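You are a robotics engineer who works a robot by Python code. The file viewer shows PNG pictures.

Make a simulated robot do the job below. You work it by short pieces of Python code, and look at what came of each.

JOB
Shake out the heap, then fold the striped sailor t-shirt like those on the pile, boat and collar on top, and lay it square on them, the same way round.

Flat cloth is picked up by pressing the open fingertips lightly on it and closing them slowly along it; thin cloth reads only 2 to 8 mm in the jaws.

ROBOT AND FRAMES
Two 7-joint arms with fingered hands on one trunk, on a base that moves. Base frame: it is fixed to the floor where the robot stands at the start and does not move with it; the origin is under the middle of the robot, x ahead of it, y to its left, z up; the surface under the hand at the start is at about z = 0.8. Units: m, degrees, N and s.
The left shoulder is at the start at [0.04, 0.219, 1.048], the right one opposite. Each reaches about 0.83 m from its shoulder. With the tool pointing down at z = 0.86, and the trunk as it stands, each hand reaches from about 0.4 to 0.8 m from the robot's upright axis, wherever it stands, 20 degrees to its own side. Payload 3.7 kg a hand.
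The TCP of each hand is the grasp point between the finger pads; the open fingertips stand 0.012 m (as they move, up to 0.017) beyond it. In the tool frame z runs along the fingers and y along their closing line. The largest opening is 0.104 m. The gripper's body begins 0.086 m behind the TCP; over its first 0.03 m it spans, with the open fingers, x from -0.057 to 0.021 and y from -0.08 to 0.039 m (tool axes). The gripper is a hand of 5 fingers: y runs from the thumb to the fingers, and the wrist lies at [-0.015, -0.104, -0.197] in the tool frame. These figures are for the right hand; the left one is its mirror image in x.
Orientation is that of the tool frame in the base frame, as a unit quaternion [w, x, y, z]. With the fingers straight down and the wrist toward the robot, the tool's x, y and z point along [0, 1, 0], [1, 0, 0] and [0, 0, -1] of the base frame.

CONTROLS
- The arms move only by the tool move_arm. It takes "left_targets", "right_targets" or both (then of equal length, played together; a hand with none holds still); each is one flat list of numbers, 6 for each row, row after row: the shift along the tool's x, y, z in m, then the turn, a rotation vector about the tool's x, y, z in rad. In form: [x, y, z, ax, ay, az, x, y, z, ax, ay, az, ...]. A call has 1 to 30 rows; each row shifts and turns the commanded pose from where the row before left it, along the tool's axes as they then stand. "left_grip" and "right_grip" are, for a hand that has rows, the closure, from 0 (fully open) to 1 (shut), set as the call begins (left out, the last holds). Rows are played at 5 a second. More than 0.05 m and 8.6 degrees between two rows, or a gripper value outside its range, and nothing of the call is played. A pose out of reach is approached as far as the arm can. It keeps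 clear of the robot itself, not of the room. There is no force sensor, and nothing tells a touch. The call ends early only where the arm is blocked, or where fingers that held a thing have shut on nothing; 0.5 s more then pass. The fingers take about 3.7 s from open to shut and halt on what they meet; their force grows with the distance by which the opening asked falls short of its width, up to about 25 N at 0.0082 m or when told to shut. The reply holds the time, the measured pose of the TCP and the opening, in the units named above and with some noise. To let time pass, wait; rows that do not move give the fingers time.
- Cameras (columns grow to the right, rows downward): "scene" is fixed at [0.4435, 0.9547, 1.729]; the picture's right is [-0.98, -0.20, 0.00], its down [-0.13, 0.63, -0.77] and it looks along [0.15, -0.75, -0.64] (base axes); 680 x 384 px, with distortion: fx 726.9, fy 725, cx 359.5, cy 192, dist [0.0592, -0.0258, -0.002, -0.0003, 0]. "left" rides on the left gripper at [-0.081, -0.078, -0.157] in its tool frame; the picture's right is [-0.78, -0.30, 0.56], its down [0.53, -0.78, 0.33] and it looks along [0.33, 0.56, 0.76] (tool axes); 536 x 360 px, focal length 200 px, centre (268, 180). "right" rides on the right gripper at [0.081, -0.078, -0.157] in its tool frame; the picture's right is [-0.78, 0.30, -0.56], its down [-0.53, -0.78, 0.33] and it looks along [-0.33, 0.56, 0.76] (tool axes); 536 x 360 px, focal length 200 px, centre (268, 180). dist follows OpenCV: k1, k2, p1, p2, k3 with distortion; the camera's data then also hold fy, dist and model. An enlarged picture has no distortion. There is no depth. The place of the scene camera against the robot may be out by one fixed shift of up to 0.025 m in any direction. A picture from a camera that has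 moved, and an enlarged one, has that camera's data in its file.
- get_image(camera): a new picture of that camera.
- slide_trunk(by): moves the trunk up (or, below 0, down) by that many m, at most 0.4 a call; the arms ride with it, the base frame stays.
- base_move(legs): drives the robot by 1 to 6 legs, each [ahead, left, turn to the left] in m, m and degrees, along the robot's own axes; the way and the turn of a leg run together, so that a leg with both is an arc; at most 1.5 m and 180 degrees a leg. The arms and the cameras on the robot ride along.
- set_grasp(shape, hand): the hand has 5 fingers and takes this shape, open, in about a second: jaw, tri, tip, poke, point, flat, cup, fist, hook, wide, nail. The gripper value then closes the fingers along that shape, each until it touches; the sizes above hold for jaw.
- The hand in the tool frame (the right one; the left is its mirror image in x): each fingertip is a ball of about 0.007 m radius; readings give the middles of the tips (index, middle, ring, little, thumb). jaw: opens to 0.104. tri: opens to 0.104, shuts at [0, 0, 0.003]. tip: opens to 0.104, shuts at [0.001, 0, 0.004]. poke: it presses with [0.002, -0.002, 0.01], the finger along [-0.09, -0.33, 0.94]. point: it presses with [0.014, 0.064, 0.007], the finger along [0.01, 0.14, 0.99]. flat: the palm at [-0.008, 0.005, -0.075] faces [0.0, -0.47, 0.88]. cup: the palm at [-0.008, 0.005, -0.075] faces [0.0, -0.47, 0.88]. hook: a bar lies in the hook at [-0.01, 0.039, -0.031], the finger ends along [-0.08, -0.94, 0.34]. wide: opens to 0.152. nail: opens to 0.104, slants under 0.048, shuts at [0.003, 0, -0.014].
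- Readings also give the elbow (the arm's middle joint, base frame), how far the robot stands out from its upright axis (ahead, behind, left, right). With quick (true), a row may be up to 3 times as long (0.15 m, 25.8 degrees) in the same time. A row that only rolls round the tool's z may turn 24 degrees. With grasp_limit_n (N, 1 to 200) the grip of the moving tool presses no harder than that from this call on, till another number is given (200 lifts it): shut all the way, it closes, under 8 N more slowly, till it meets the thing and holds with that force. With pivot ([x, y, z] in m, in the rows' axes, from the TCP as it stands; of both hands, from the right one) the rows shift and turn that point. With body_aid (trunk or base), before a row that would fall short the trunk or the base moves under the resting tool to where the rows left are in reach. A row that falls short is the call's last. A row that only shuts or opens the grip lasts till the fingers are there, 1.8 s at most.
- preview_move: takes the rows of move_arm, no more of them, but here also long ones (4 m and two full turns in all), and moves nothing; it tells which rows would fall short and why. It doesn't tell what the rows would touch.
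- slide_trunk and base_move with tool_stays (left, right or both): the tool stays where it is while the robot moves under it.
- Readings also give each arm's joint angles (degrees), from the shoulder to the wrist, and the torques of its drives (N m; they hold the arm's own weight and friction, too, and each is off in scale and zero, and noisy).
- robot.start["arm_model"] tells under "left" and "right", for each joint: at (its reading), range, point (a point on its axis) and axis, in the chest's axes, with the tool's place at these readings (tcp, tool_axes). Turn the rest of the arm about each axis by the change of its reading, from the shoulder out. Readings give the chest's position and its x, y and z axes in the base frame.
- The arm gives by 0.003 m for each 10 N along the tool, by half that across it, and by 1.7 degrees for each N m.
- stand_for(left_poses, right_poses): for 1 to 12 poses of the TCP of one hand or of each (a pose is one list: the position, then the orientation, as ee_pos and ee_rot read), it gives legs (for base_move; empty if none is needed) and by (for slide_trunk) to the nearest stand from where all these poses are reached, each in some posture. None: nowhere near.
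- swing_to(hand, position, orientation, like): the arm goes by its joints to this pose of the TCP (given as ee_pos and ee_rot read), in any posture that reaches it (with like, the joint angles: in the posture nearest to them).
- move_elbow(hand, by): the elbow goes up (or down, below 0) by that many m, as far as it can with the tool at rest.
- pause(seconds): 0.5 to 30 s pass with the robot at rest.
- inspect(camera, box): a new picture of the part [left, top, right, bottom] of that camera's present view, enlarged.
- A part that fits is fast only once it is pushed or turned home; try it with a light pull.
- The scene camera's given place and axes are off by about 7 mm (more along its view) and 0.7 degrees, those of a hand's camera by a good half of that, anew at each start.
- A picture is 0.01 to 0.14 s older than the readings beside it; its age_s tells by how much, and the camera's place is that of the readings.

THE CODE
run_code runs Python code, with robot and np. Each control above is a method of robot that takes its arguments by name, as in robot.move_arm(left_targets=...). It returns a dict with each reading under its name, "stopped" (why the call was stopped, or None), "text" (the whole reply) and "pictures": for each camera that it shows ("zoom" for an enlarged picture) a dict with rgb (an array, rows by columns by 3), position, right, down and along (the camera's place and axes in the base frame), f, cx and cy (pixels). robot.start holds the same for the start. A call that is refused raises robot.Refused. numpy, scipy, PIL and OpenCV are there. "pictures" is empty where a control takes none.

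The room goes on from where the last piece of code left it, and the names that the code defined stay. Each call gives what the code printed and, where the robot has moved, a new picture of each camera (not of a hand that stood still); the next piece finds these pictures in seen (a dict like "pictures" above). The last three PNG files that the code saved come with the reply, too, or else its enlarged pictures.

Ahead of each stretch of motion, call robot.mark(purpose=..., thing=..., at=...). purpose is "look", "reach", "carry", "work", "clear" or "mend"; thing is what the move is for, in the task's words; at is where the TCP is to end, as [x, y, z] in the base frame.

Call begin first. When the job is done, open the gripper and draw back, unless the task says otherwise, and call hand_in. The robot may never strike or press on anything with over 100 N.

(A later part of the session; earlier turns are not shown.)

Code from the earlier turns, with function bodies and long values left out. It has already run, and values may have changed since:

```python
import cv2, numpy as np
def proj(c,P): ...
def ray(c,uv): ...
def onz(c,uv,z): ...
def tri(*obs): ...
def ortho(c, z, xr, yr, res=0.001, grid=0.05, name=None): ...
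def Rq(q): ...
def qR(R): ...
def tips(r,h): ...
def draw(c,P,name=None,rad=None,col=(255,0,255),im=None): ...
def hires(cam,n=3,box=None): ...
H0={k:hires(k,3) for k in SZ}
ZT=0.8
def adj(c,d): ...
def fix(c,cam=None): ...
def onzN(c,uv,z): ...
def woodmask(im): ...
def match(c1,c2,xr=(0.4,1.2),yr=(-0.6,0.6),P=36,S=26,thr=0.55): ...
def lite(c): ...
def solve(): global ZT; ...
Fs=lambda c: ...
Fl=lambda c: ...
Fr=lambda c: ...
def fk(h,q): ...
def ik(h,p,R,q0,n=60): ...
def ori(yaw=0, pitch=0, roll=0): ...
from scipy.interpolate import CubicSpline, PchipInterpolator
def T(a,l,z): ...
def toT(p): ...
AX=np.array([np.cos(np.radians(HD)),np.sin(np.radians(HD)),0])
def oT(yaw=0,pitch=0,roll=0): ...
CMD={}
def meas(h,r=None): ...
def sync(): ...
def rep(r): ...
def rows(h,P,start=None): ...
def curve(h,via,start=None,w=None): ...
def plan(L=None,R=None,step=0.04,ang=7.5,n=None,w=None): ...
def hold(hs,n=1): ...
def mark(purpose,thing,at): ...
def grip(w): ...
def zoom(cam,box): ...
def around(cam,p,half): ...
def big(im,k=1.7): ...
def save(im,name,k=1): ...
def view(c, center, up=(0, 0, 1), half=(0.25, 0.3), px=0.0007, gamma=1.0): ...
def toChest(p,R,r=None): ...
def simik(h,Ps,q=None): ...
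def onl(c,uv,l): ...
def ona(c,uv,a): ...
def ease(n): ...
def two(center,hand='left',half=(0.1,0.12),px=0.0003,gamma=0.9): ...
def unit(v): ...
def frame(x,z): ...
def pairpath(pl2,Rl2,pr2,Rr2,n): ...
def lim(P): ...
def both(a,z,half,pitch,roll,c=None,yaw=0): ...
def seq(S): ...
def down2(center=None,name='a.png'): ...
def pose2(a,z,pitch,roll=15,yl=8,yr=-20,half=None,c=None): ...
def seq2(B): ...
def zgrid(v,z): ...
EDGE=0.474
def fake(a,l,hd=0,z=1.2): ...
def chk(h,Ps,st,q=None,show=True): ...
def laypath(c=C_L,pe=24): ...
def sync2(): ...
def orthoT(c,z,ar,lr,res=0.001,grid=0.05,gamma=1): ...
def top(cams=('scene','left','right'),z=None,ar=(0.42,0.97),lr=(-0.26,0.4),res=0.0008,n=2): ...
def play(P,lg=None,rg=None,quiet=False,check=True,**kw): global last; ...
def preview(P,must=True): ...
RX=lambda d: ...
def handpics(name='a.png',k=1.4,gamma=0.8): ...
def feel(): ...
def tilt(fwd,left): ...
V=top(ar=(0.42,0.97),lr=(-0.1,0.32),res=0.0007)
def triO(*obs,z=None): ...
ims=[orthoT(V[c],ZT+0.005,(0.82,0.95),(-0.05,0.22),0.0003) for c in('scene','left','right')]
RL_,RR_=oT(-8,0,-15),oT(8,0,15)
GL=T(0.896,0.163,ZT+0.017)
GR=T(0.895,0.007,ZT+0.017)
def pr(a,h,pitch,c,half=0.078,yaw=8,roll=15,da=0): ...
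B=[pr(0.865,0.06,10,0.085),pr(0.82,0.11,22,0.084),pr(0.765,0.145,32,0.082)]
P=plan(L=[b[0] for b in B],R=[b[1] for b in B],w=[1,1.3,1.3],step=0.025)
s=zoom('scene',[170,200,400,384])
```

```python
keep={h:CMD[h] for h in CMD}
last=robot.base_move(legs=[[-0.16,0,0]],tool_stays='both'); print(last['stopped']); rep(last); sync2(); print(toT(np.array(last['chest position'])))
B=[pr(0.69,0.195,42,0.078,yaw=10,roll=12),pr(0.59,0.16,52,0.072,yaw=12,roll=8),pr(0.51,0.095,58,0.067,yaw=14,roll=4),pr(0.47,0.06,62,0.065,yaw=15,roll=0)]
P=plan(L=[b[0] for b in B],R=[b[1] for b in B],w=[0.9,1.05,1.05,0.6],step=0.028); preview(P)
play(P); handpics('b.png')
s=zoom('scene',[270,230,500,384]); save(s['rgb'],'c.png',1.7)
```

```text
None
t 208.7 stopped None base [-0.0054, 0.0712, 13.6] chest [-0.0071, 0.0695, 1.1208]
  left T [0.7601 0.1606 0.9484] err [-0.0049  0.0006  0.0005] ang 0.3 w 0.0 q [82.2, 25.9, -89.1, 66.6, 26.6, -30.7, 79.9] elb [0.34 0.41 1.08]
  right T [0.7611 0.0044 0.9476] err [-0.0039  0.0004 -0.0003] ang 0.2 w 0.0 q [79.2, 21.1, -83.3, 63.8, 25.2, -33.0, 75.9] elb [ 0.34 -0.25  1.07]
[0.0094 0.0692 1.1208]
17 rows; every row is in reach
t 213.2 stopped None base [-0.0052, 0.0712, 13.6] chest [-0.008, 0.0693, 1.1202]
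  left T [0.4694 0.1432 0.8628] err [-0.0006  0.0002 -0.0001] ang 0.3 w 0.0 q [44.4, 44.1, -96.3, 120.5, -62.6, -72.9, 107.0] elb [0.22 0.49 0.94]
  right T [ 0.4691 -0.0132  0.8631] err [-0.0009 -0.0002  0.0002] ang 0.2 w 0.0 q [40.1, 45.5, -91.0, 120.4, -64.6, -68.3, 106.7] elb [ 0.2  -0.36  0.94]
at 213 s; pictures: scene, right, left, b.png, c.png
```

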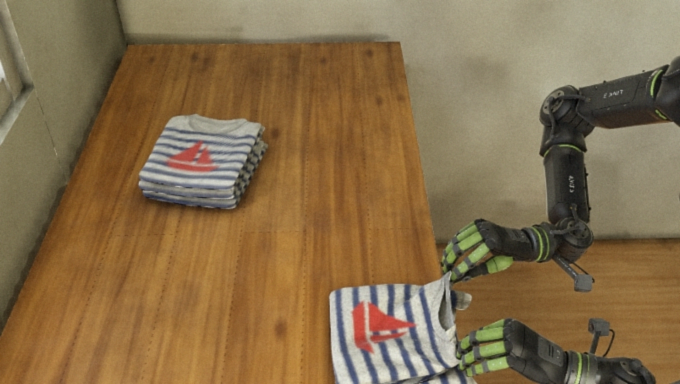

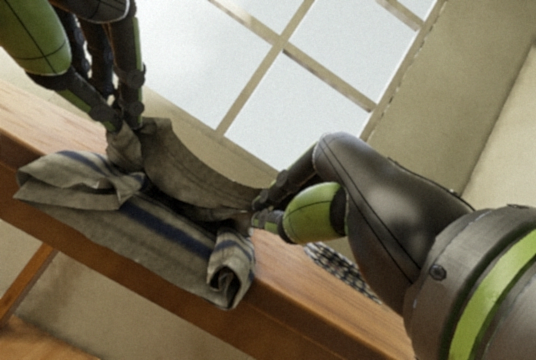

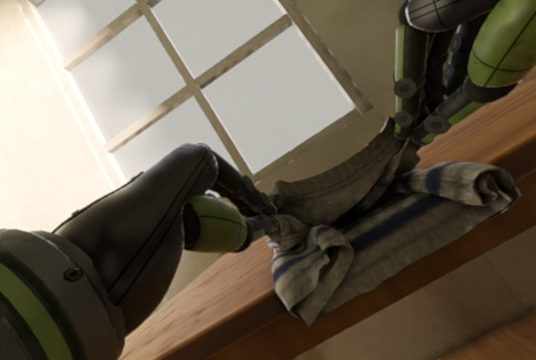

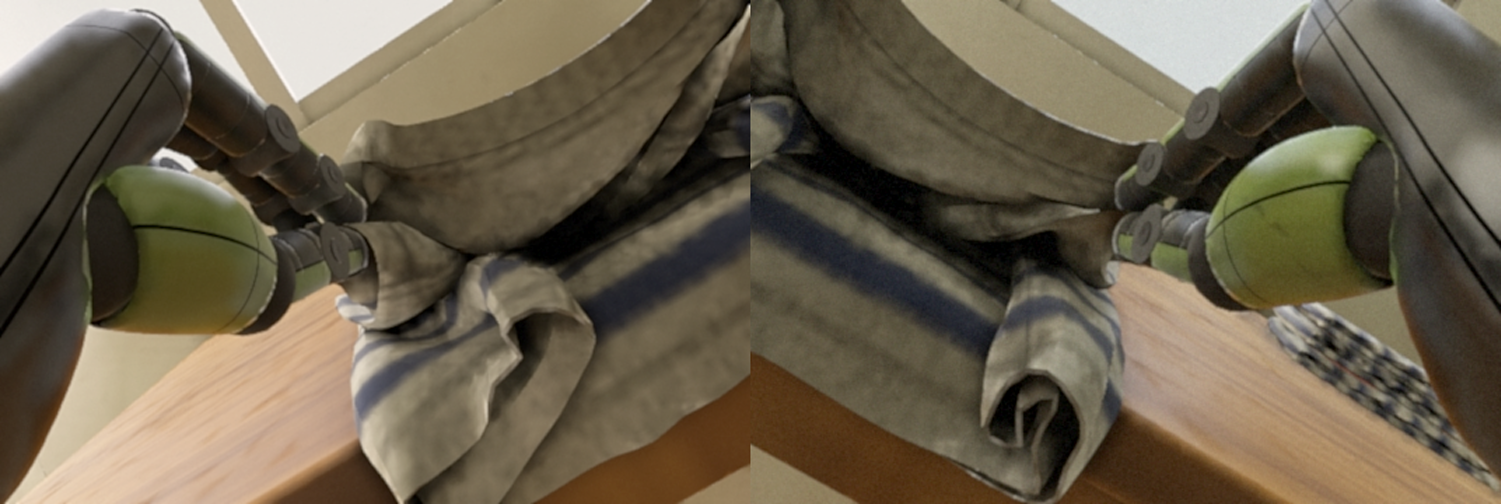

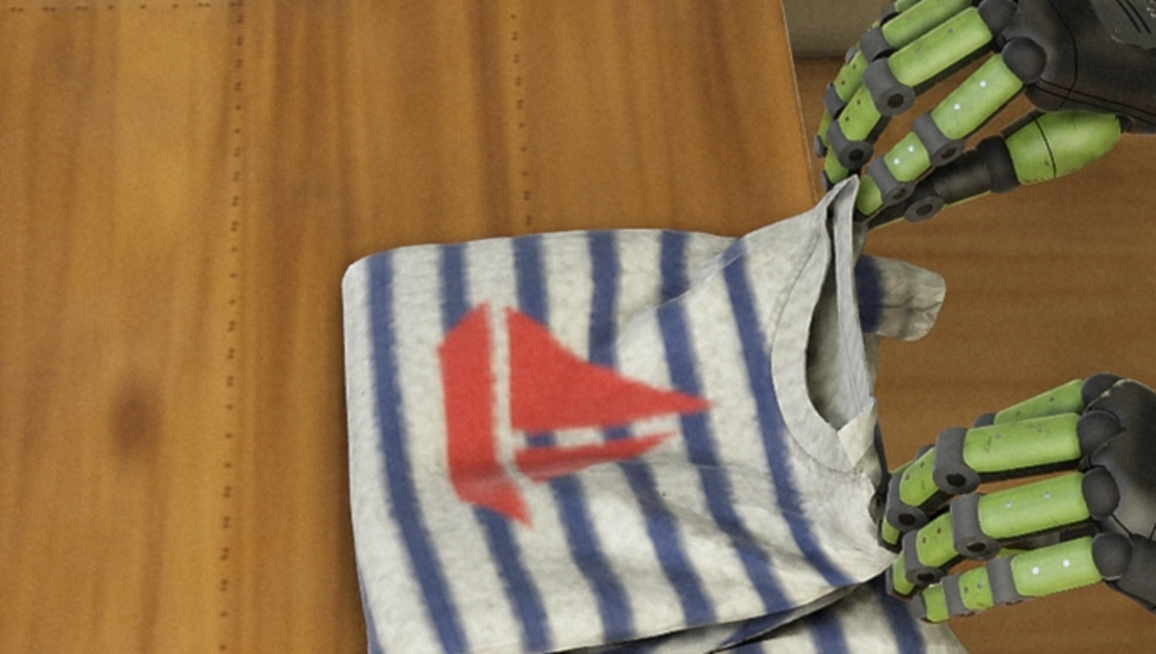

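```python
V={}
V['scene']=fix(hires('scene',2,[300,240,500,384]))
save(orthoT(V['scene'],ZT+0.02,(0.39,0.72),(-0.1,0.2),0.0004),'a.png')
def endviews(name='b.png',center=None):
    center=T(0.46,0.065,ZT+0.01) if center is None else center
    hl=fix(hires('left',2,[230,110,536,350])); hr=fix(hires('right',2,[0,110,306,350]))
    vl=view(hl,center,half=(0.15,0.075),px=0.0003,gamma=0.6); vr=view(hr,center,half=(0.15,0.075),px=0.0003,gamma=0.6)
    save(np.vstack([vl['rgb'],vr['rgb']]),name); return vl,vr
vl,vr=endviews()
```

```text
at 213 s; pictures: a.png, b.png
```

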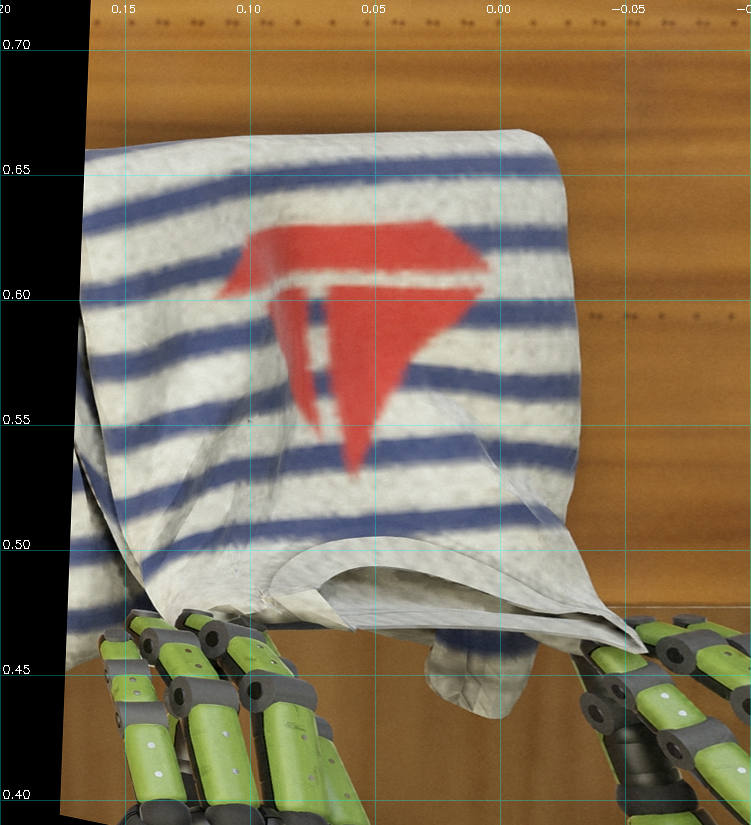

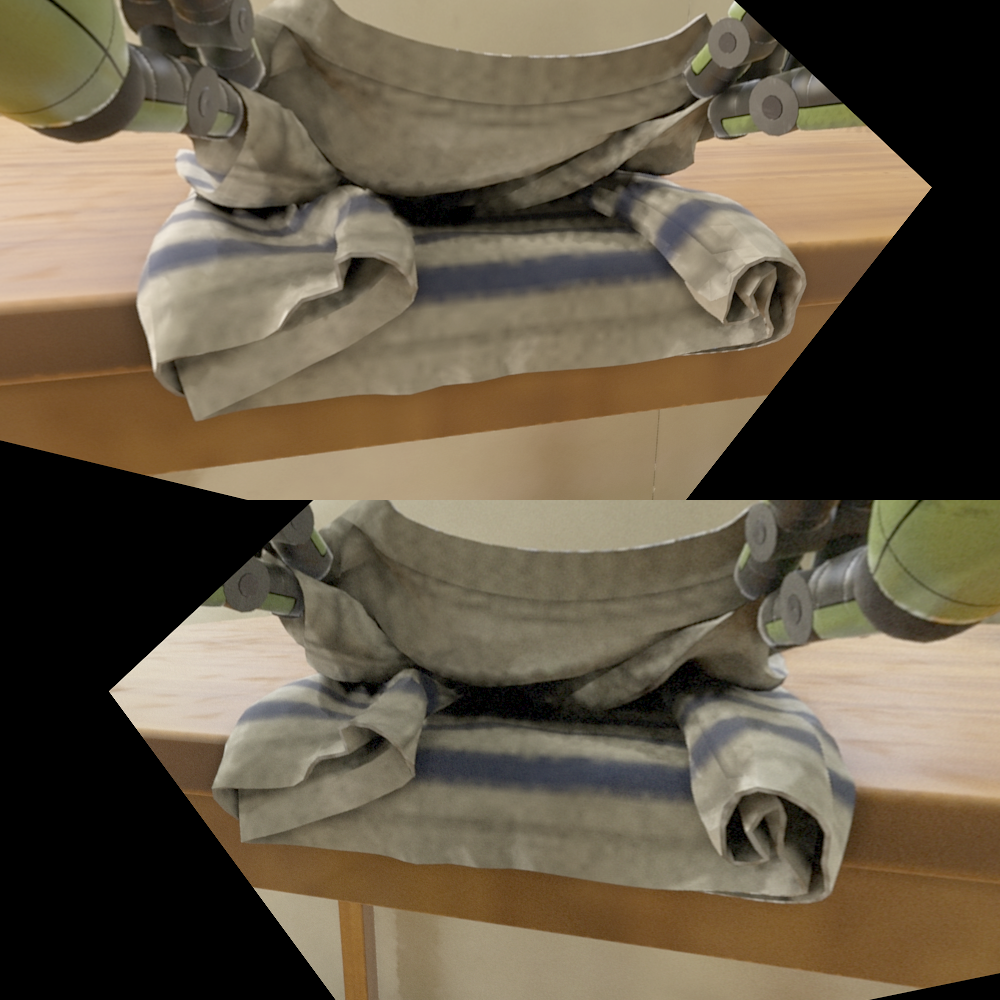

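```python
for nm,a,b in [('L tip',(197,418),(241,340)),('L outer',(157,365),(213,290)),('L inner',(415,298),(415,272)),('L top',(350,257),(347,227)),('R top',(765,260),(762,292)),('R bot',(772,342),(815,400)),('R inner',(724,320),(729,357)),('mid hem',(412,392),(412,362))]:
    p,e=tri((vl,a),(vr,b)); print(nm,(toT(p)-[0,0,ZT]).round(4),e)
# the table's lip
for uv in[(50,300),(50,381)]: print(toT(ona(vl,uv,EDGE))-[0,0,ZT])
print(toT(tips(last,'left'))-[0,0,ZT])
```

```text
L tip [ 0.4481  0.1515 -0.0262] [0.002, 0.002]
L outer [ 0.4464  0.1585 -0.0087] [0.002, 0.002]
L inner [0.4554 0.0912 0.0004] [0.0018, 0.0018]
L top [0.4469 0.1085 0.0161] [0.0013, 0.0013]
R top [ 0.432  -0.005   0.0116] [0.0009, 0.0009]
R bot [ 0.4487 -0.0235 -0.0226] [0.0012, 0.0012]
R inner [ 0.4416 -0.0005 -0.0099] [0.0012, 0.0012]
mid hem [ 0.4551  0.0933 -0.0297] [0.0016, 0.0016]
[ 0.474   0.1926 -0.0006]
[ 0.474   0.1971 -0.0256]
[[0.4742 0.1364 0.0632]
 [0.4769 0.1512 0.0607]
 [0.4765 0.1708 0.0597]
 [0.4706 0.1876 0.0669]
 [0.4694 0.1418 0.0531]]
at 213 s; pictures: none, as the robot has not moved
```

```python
B=[pr(0.452,0.047,68,0.066,yaw=15,roll=0),pr(0.437,0.036,74,0.066,yaw=15,roll=0)]
P=plan(L=[b[0] for b in B],R=[b[1] for b in B],w=[1,1],step=0.012); preview(P)
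play(P)
V={'scene':fix(hires('scene',2,[300,240,500,384]))}
save(orthoT(V['scene'],ZT+0.02,(0.39,0.72),(-0.1,0.2),0.0004),'a.png')
vl,vr=endviews()
preview(plan(L=[(T(0.41,0.142,ZT+0.0),oT(-18,85)),(T(0.457,0.14,ZT+0.0),oT(-18,85))]),must=False)
```

```text
5 rows; every row is in reach
t 215.3 stopped None base [-0.0052, 0.0712, 13.6] chest [-0.0081, 0.0692, 1.1202]
  left T [0.4366 0.1436 0.839 ] err [-0.0004 -0.0004  0.0001] ang 0.1 w 0.0 q [36.7, 40.8, -99.8, 110.6, -84.3, -81.0, 117.0] elb [0.2  0.48 0.92]
  right T [ 0.4368 -0.0121  0.8396] err [-0.0002 -0.0001  0.0007] ang 0.2 w 0.0 q [32.7, 42.0, -94.4, 110.6, -86.9, -76.8, 118.0] elb [ 0.18 -0.35  0.91]
4 rows; every row is in reach
at 216 s; pictures: scene, right, left, a.png, b.png
```

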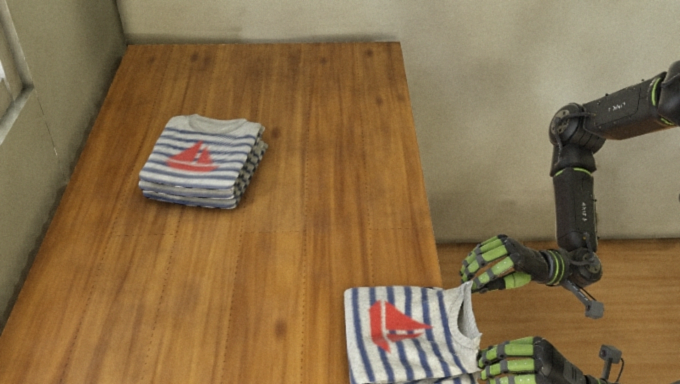

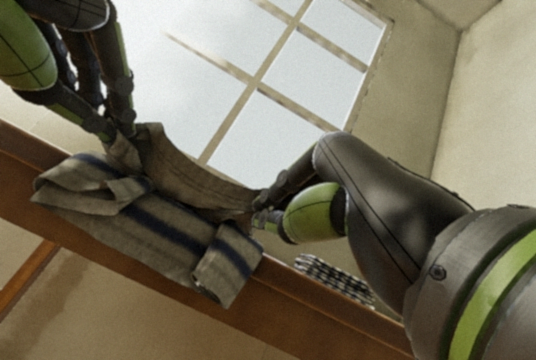

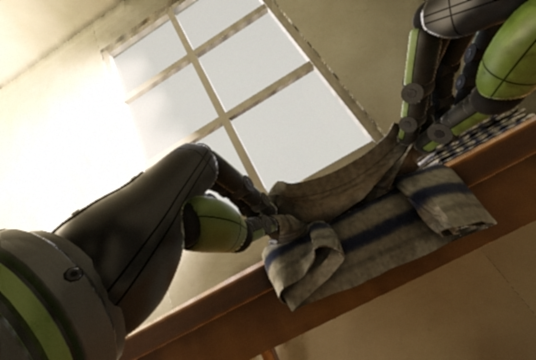

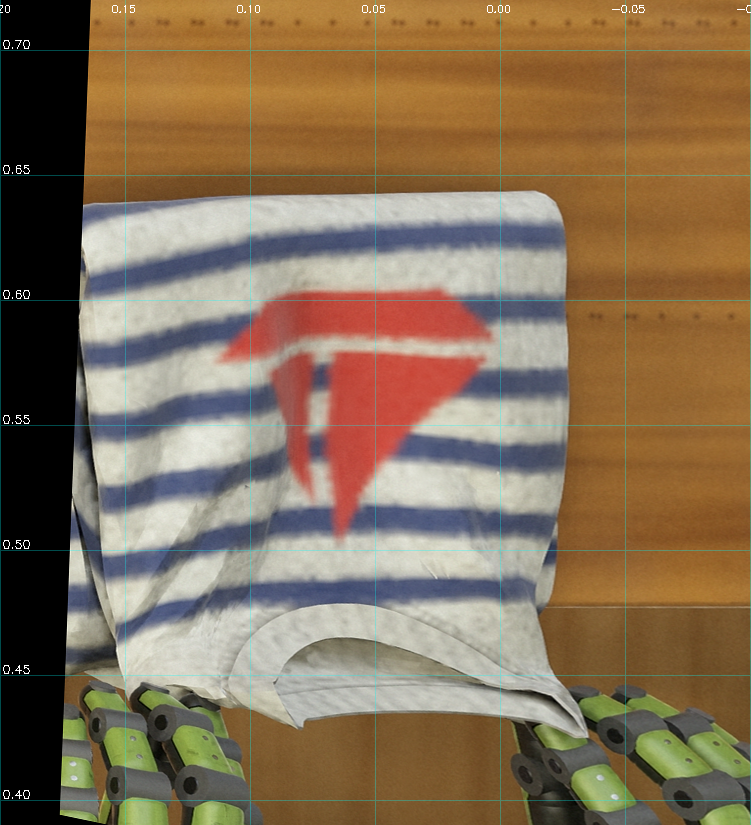

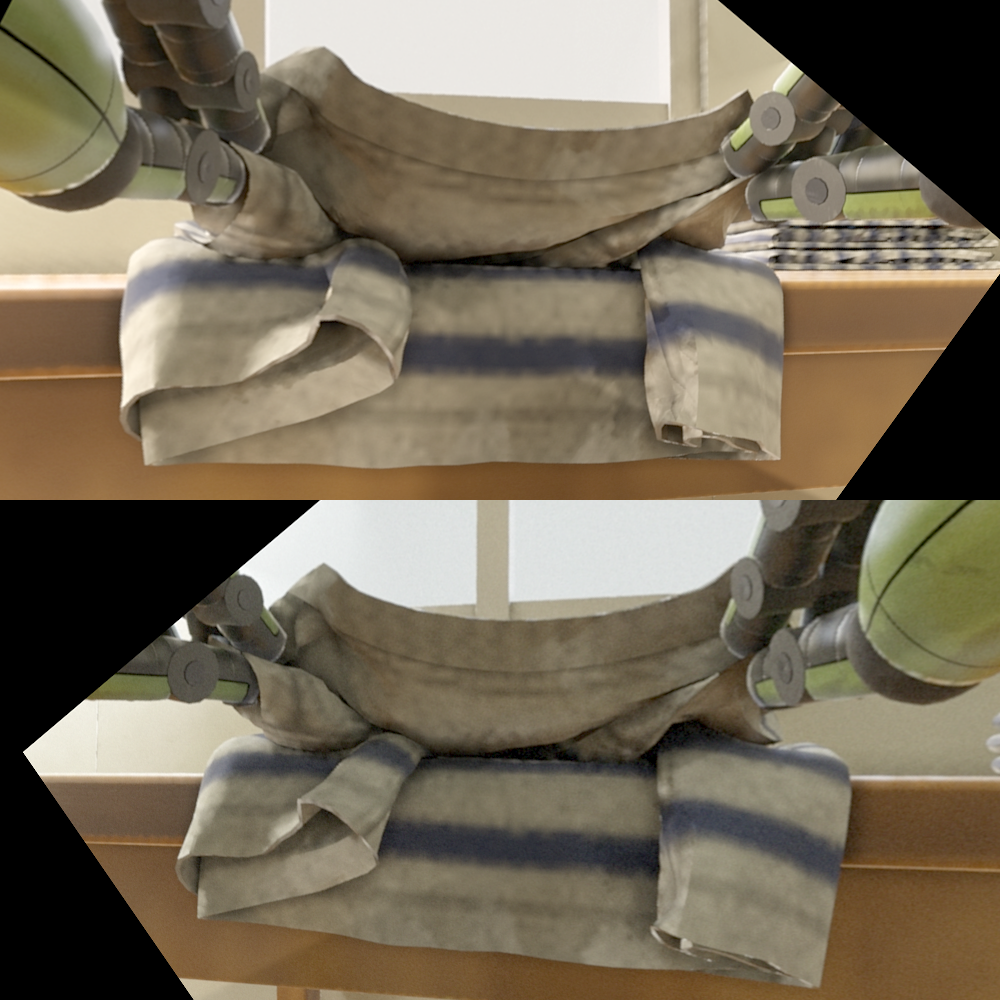

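```python
for nm,a,b in [('L tip',(145,464),(198,417)),('L outer',(128,408),(182,360)),('L inner',(395,380),(378,362)),('L top',(322,321),(301,300)),('R corner',(780,459),(819,487)),('R inner',(662,440),(657,435)),('mid hem',(368,467),(378,443))]:
    p,e=tri((vl,a),(vr,b)); print(nm,(toT(p)-[0,0,ZT]).round(4),e)
hl0=fix(hires('left',3)); save(view(hl0,T(0.47,0.05,ZT-0.04),half=(0.17,0.11),px=0.0004,gamma=0.6)['rgb'],'a.png'); va0=view(hl0,T(0.47,0.05,ZT-0.04),half=(0.17,0.11),px=0.0004,gamma=0.6)
print(toT(hl0['position']))
# the front left leg in the first picture
f=fix(H0['left']); print('leg foot',toT(onz(f,(1017,850),0.0)),toT(onz(f,(1008,828),0.0)))
```

```text
L tip [ 0.4503  0.1603 -0.044 ] [0.0021, 0.0021]
L outer [ 0.4449  0.1627 -0.0271] [0.0035, 0.0035]
L inner [ 0.4426  0.0968 -0.0237] [0.0015, 0.0015]
L top [ 0.4317  0.1151 -0.0064] [0.0021, 0.0021]
R corner [ 0.4516 -0.0214 -0.0534] [0.001, 0.001]
R inner [ 0.4464  0.0196 -0.0426] [0.0028, 0.0028]
mid hem [ 0.4593  0.1036 -0.0508] [0.0015, 0.0015]
[0.2506 0.1057 0.8073]
leg foot [0.504  0.4878 0.    ] [0.5371 0.477  0.    ]
at 219 s; pictures: a.png
```

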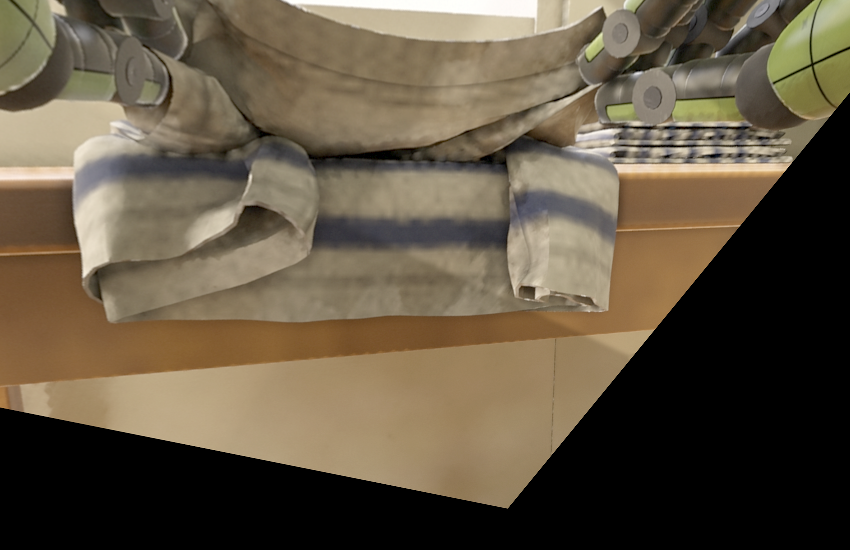

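```python
def bythumb(a,l,z,R,w): return (T(a,l,ZT+z)-R.apply([0,-(w/2+0.0075),0.0025]),R)
R88=oT(-15,88)
L=[(T(0.412,0.147,ZT+0.03),oT(-15,78)),bythumb(0.405,0.148,-0.04,oT(-15,84),0.07),bythumb(0.43,0.143,-0.068,R88,0.095)]
P=plan(L=L,w=[1,1,1],n=14,step=0.02); P['left']=[CMD['left']]*3+P['left']; preview(P)
mark('reach','all layers of the folded t-shirt at its collar end',T(0.451,0.14,ZT+0.012))
play(P,lg=grip(0.095)); print(toT(tips(last,'left'))-[0,0,ZT])
def endviews(name='b.png',center=None):
    center=T(0.46,0.065,ZT) if center is None else center
    hl=fix(hires('left',2,[190,90,536,360])); hr=fix(hires('right',2,[0,90,346,360]))
    vl=view(hl,center,half=(0.17,0.09),px=0.00034,gamma=0.6); vr=view(hr,center,half=(0.17,0.09),px=0.00034,gamma=0.6)
    save(np.vstack([vl['rgb'],vr['rgb']]),name); return vl,vr
vl,vr=endviews()
s=zoom('scene',[330,250,540,384]); save(s['rgb'],'c.png',1.7)
```

```text
17 rows; every row is in reach
t 226.3 stopped None base [-0.0052, 0.0712, 13.6] chest [-0.0082, 0.0692, 1.1202]
  left T [0.4289 0.1431 0.79  ] err [-0.0006 -0.0001  0.    ] ang 0.3 w 0.0958 q [31.6, 30.7, -101.6, 85.7, -99.6, -94.2, 132.1] elb [0.19 0.43 0.88]
  right T [ 0.4369 -0.0124  0.8394] err [-0.0001 -0.0004  0.0005] ang 0.2 w 0.0 q [32.7, 42.0, -94.4, 110.6, -86.8, -76.8, 118.0] elb [ 0.18 -0.35  0.91]
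[[ 0.4331  0.1355  0.0416]
 [ 0.4376  0.1521  0.0407]
 [ 0.4379  0.1685  0.0423]
 [ 0.4254  0.1894  0.0409]
 [ 0.4297  0.1433 -0.0687]]
at 227 s; pictures: scene, left, b.png, c.png
```

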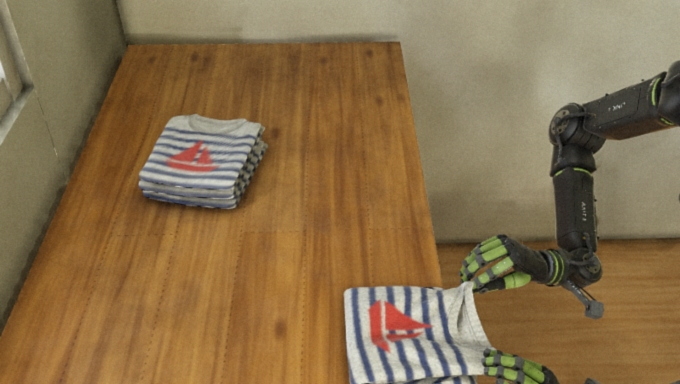

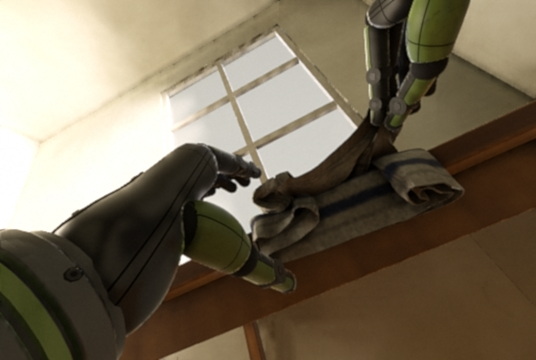

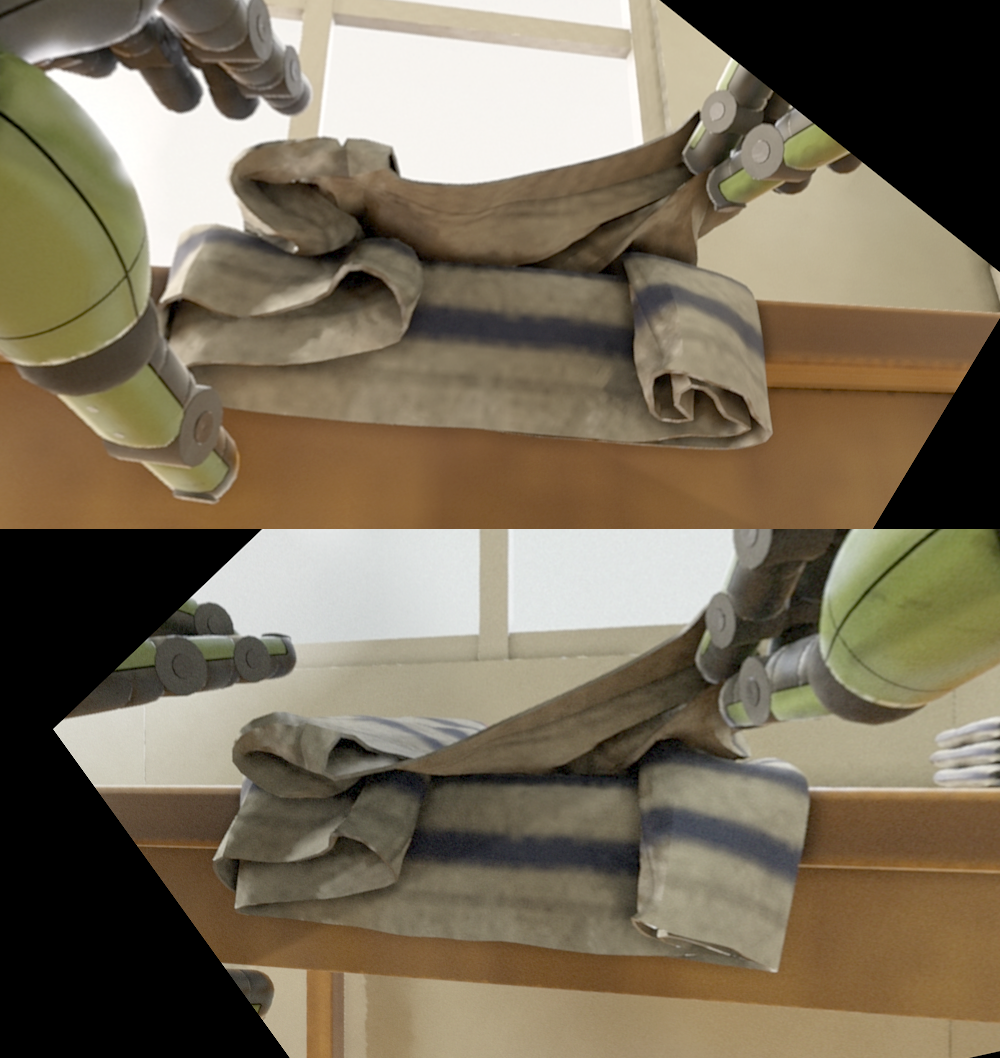

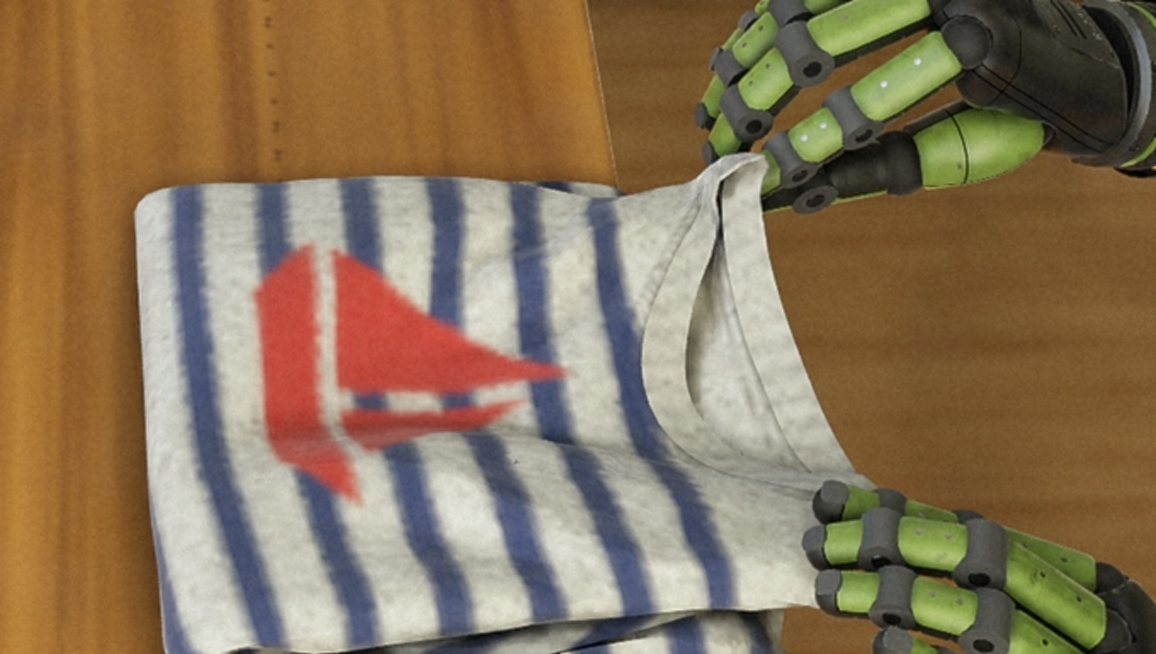

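```python
for nm,a,b in [('sh outer',(232,175),(233,224)),('collar tip',(392,150),(333,208)),('neck',(345,142),(300,197)),('flap top',(352,265),(335,300)),('L tip',(170,395),(237,378)),('R corner',(768,438),(777,441)),('L outer',(162,298),(215,330))]:
    p,e=tri((vl,a),(vr,b)); print(nm,(toT(p)-[0,0,ZT]).round(4),e)
# apron: its lower edge from two camera heights
hl1=fix(hires('left',2,[150,150,536,360])); va1=view(hl1,T(0.47,0.05,ZT-0.04),half=(0.17,0.11),px=0.0004,gamma=0.6); save(va1['rgb'],'a.png')
for a in(0.49,0.5,0.51,0.52): print(a,toT(ona(va0,(420,350),a))-[0,0,ZT])
print(toT(hl1['position']))
```

```text
sh outer [0.4355 0.1495 0.0131] [0.0007, 0.0007]
collar tip [0.4178 0.1039 0.016 ] [0.0009, 0.0009]
neck [0.4226 0.1173 0.02  ] [0.0008, 0.0008]
flap top [ 0.4369  0.1133 -0.0119] [0.001, 0.001]
L tip [ 0.4611  0.1645 -0.0451] [0.0031, 0.0031]
R corner [ 0.4591 -0.0235 -0.055 ] [0.001, 0.001]
L outer [ 0.4451  0.1644 -0.0232] [0.0001, 0.0001]
0.49 [ 0.49    0.0472 -0.0781]
0.5 [ 0.5     0.0448 -0.0815]
0.51 [ 0.51    0.0423 -0.085 ]
0.52 [ 0.52    0.0399 -0.0884]
[0.2553 0.1012 0.7187]
at 230 s; pictures: a.png
```

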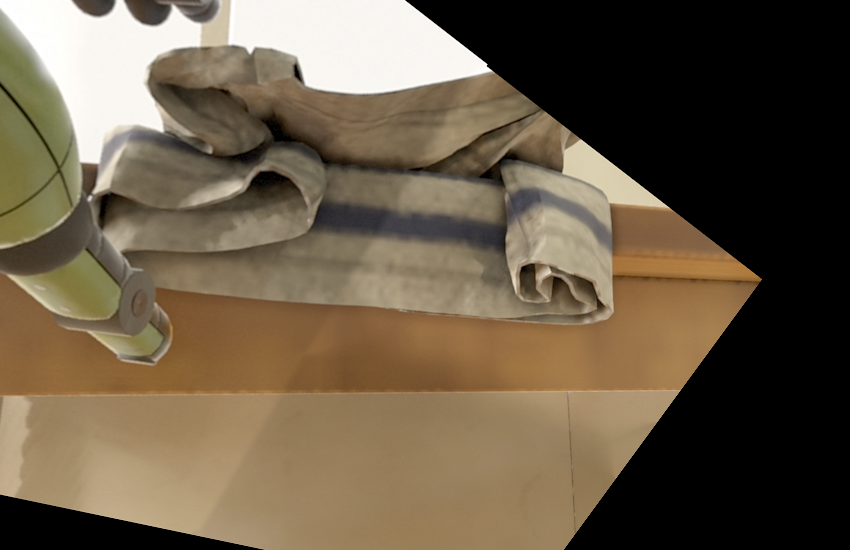

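```python
def scoop(h,l,yaw,zlow,w0=0.095,w1=0.044,pend=68):
    R=oT(yaw,88)
    P=plan(**{h[0].upper():[bythumb(0.475,l,zlow,R,w0)]},step=0.014); preview(P); play(P,quiet=True)
    K=np.array([(0.475,zlow),(0.473,zlow+0.013),(0.457,zlow+0.024),(0.445,-0.030),(0.440,-0.018)]); f=PchipInterpolator(np.linspace(0,1,5),K)
    n=11; Ps=[]
    for i in range(1,n+1):
        u=i/n; w=max(w1,w0-0.028*0.2*i); a,z=f(u)
        Ps.append(bythumb(a,l,z,oT(yaw,88+(pend-88)*u**1.5),w))
    P={h:Ps}; preview(P); play(P,**{h[0]+'g':grip(w1)}); print(toT(tips(last,h))-[0,0,ZT])
scoop('left',0.134,-15,-0.066)
vl,vr=endviews()
s=zoom('scene',[330,250,540,384]); save(s['rgb'],'c.png',1.7)
```

```text
4 rows; every row is in reach
11 rows; every row is in reach
t 236.3 stopped None base [-0.0052, 0.0712, 13.6] chest [-0.0081, 0.0692, 1.1203]
  left T [0.4481 0.132  0.8128] err [-0.0003  0.0003 -0.0004] ang 0.4 w 0.0215 q [36.7, 38.6, -98.7, 108.4, -78.4, -77.5, 115.8] elb [0.2  0.47 0.91]
  right T [ 0.4369 -0.0124  0.8394] err [-0.0001 -0.0004  0.0005] ang 0.2 w 0.0 q [32.7, 42.0, -94.4, 110.6, -86.8, -76.8, 118.0] elb [ 0.18 -0.35  0.91]
[[ 0.4558  0.1235  0.0233]
 [ 0.4608  0.1393  0.0239]
 [ 0.4598  0.1569  0.0222]
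 [ 0.4543  0.1736  0.0289]
 [ 0.4435  0.1335 -0.009 ]]
at 236 s; pictures: scene, left, b.png, c.png
```

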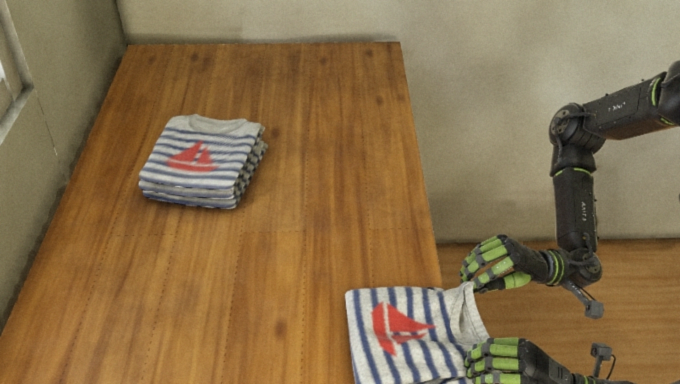

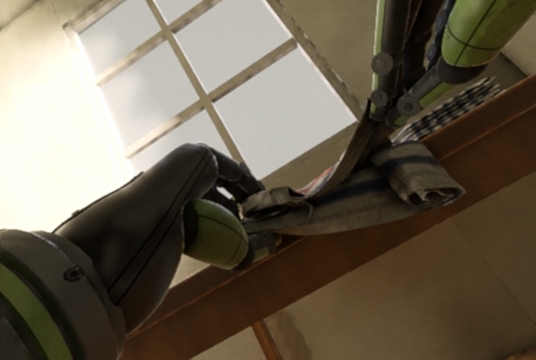

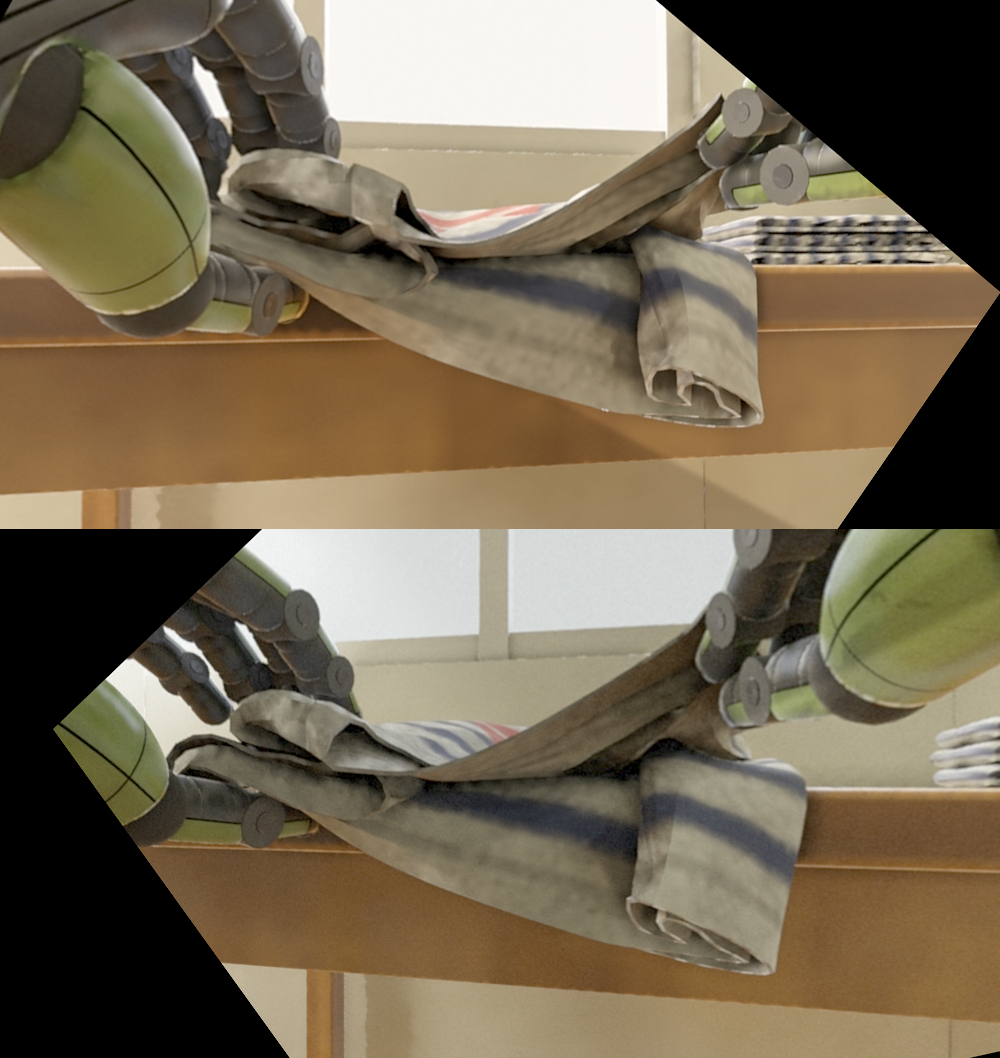

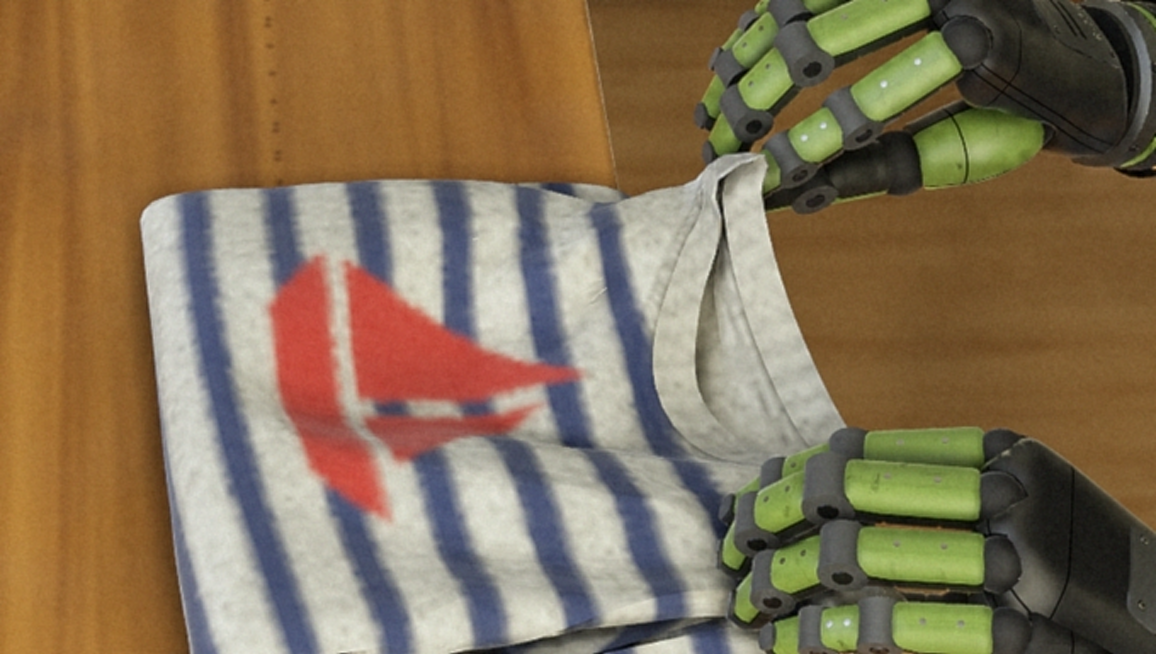

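```python
for nm,a,b in [('sh outer',(229,180),(231,185)),('collar tip',(398,205),(335,222)),('neck',(352,170),(300,175)),('flap inner',(437,268),(383,268)),('L outer',(210,215),(172,235)),('R corner',(762,418),(774,440))]:
    p,e=tri((vl,a),(vr,b)); print(nm,(toT(p)-[0,0,ZT]).round(4),e)
print(last['left_fingertips'],last['left_width'])
z=zoom('right',[60,110,200,210]); save((255*(z['rgb']/255.)**0.6).astype(np.uint8),'a.png',2)
```

```text
sh outer [0.4242 0.1423 0.023 ] [0.0019, 0.0019]
collar tip [0.4056 0.0979 0.0125] [0.0007, 0.0007]
neck [0.4081 0.1092 0.0234] [0.0016, 0.0016]
flap inner [ 0.4152  0.0882 -0.0012] [0.0007, 0.0007]
L outer [0.3917 0.1364 0.0084] [0.0002, 0.0002]
R corner [ 0.4404 -0.0183 -0.0495] [0.0006, 0.0006]
[[-0.0062, 0.0161, 0.0039], [0.0104, 0.0168, 0.0044], [0.0271, 0.0131, 0.0], [0.0418, 0.0157, -0.0115], [0.0001, -0.0193, 0.0025]] 0.0215
at 236 s; pictures: a.png
```

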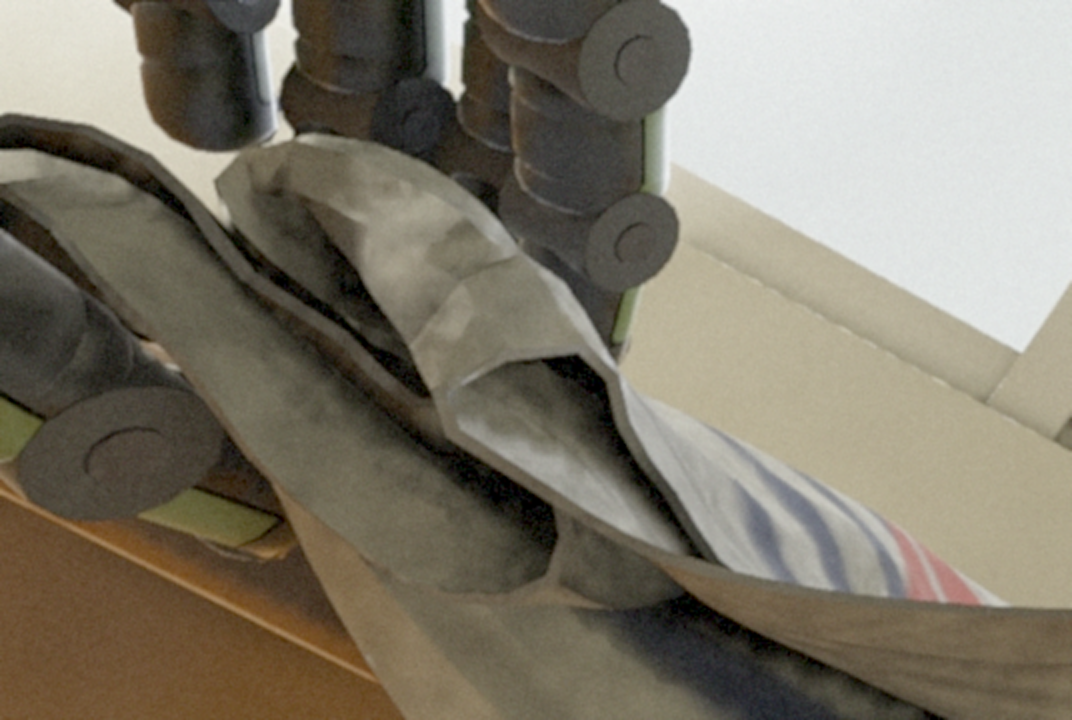

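```python
play(hold(['left'],1),lg=1); print(last['left_fingertips'])
Rr=[(T(0.408,-0.018,ZT+0.03),oT(15,78)),bythumb(0.40,-0.018,-0.04,oT(15,84),0.07),bythumb(0.42,-0.012,-0.072,oT(15,88),0.098)]
P=plan(R=Rr,w=[1,1,1],n=14,step=0.02); P['right']=[CMD['right']]*3+P['right']; preview(P)
vl,vr=endviews()
```

```text
t 237.3 stopped None base [-0.0051, 0.0712, 13.6] chest [-0.0082, 0.0692, 1.1203]
  left T [0.4474 0.1318 0.8133] err [-0.001   0.      0.0001] ang 0.5 w 0.0126 q [36.6, 38.6, -98.8, 108.4, -78.6, -77.6, 115.8] elb [0.2  0.47 0.91]
  right T [ 0.4369 -0.0124  0.8394] err [-0.0001 -0.0004  0.0005] ang 0.2 w 0.0 q [32.7, 42.0, -94.4, 110.6, -86.8, -76.8, 118.0] elb [ 0.18 -0.35  0.91]
[[-0.0057, 0.0131, 0.003], [0.0109, 0.0131, 0.004], [0.0263, 0.0075, 0.0005], [0.0429, 0.0104, -0.0122], [-0.0013, -0.006, 0.0]]
17 rows; every row is in reach
at 238 s; pictures: scene, left, b.png
```

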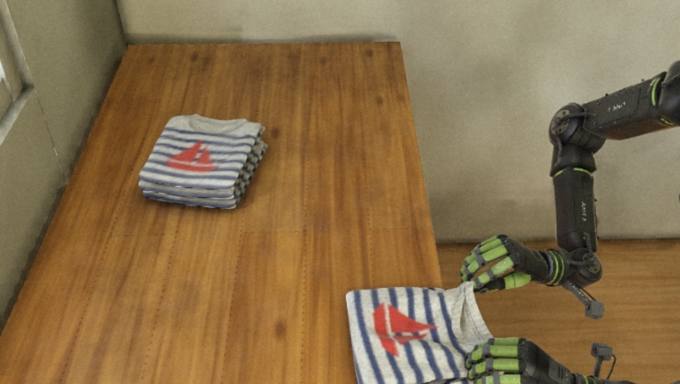

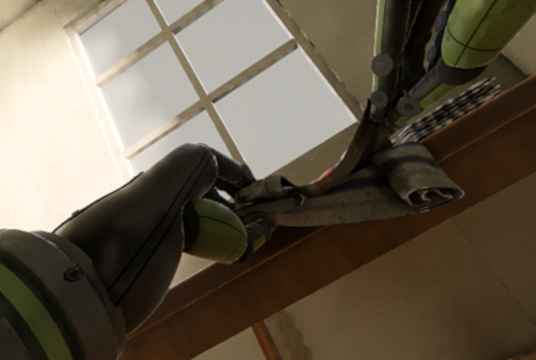

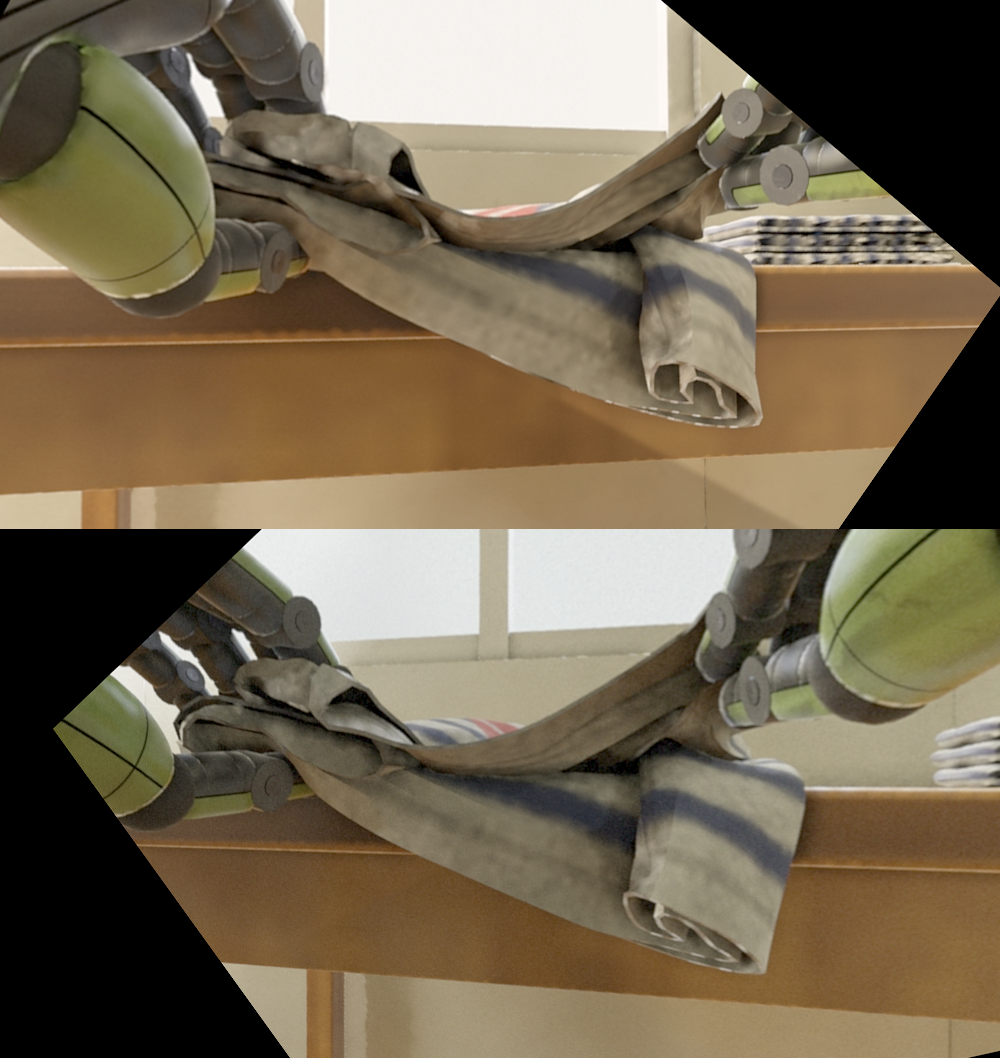

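```python
mark('reach','all layers of the folded t-shirt at its collar end',T(0.45,-0.005,ZT+0.012))
play(P,rg=grip(0.098)); print(toT(tips(last,'right'))-[0,0,ZT])
vl,vr=endviews()
s=zoom('scene',[330,250,540,384]); save(s['rgb'],'c.png',1.7)
```

```text
t 242.5 stopped None base [-0.0052, 0.0712, 13.6] chest [-0.0081, 0.0693, 1.1207]
  left T [0.4477 0.1318 0.8135] err [-0.0007  0.0001  0.0003] ang 0.3 w 0.0063 q [36.6, 38.5, -98.7, 108.3, -78.6, -77.6, 115.9] elb [0.2  0.47 0.91]
  right T [ 0.4191 -0.0126  0.7879] err [-0.0004 -0.0005  0.0004] ang 0.4 w 0.0958 q [27.7, 32.1, -97.3, 86.1, -103.7, -91.7, 133.0] elb [ 0.17 -0.3   0.87]
[[ 0.4231 -0.0058  0.041 ]
 [ 0.427  -0.0222  0.0408]
 [ 0.4292 -0.039   0.0418]
 [ 0.415  -0.0586  0.0411]
 [ 0.4195 -0.0128 -0.0714]]
at 243 s; pictures: scene, right, left, b.png, c.png
```

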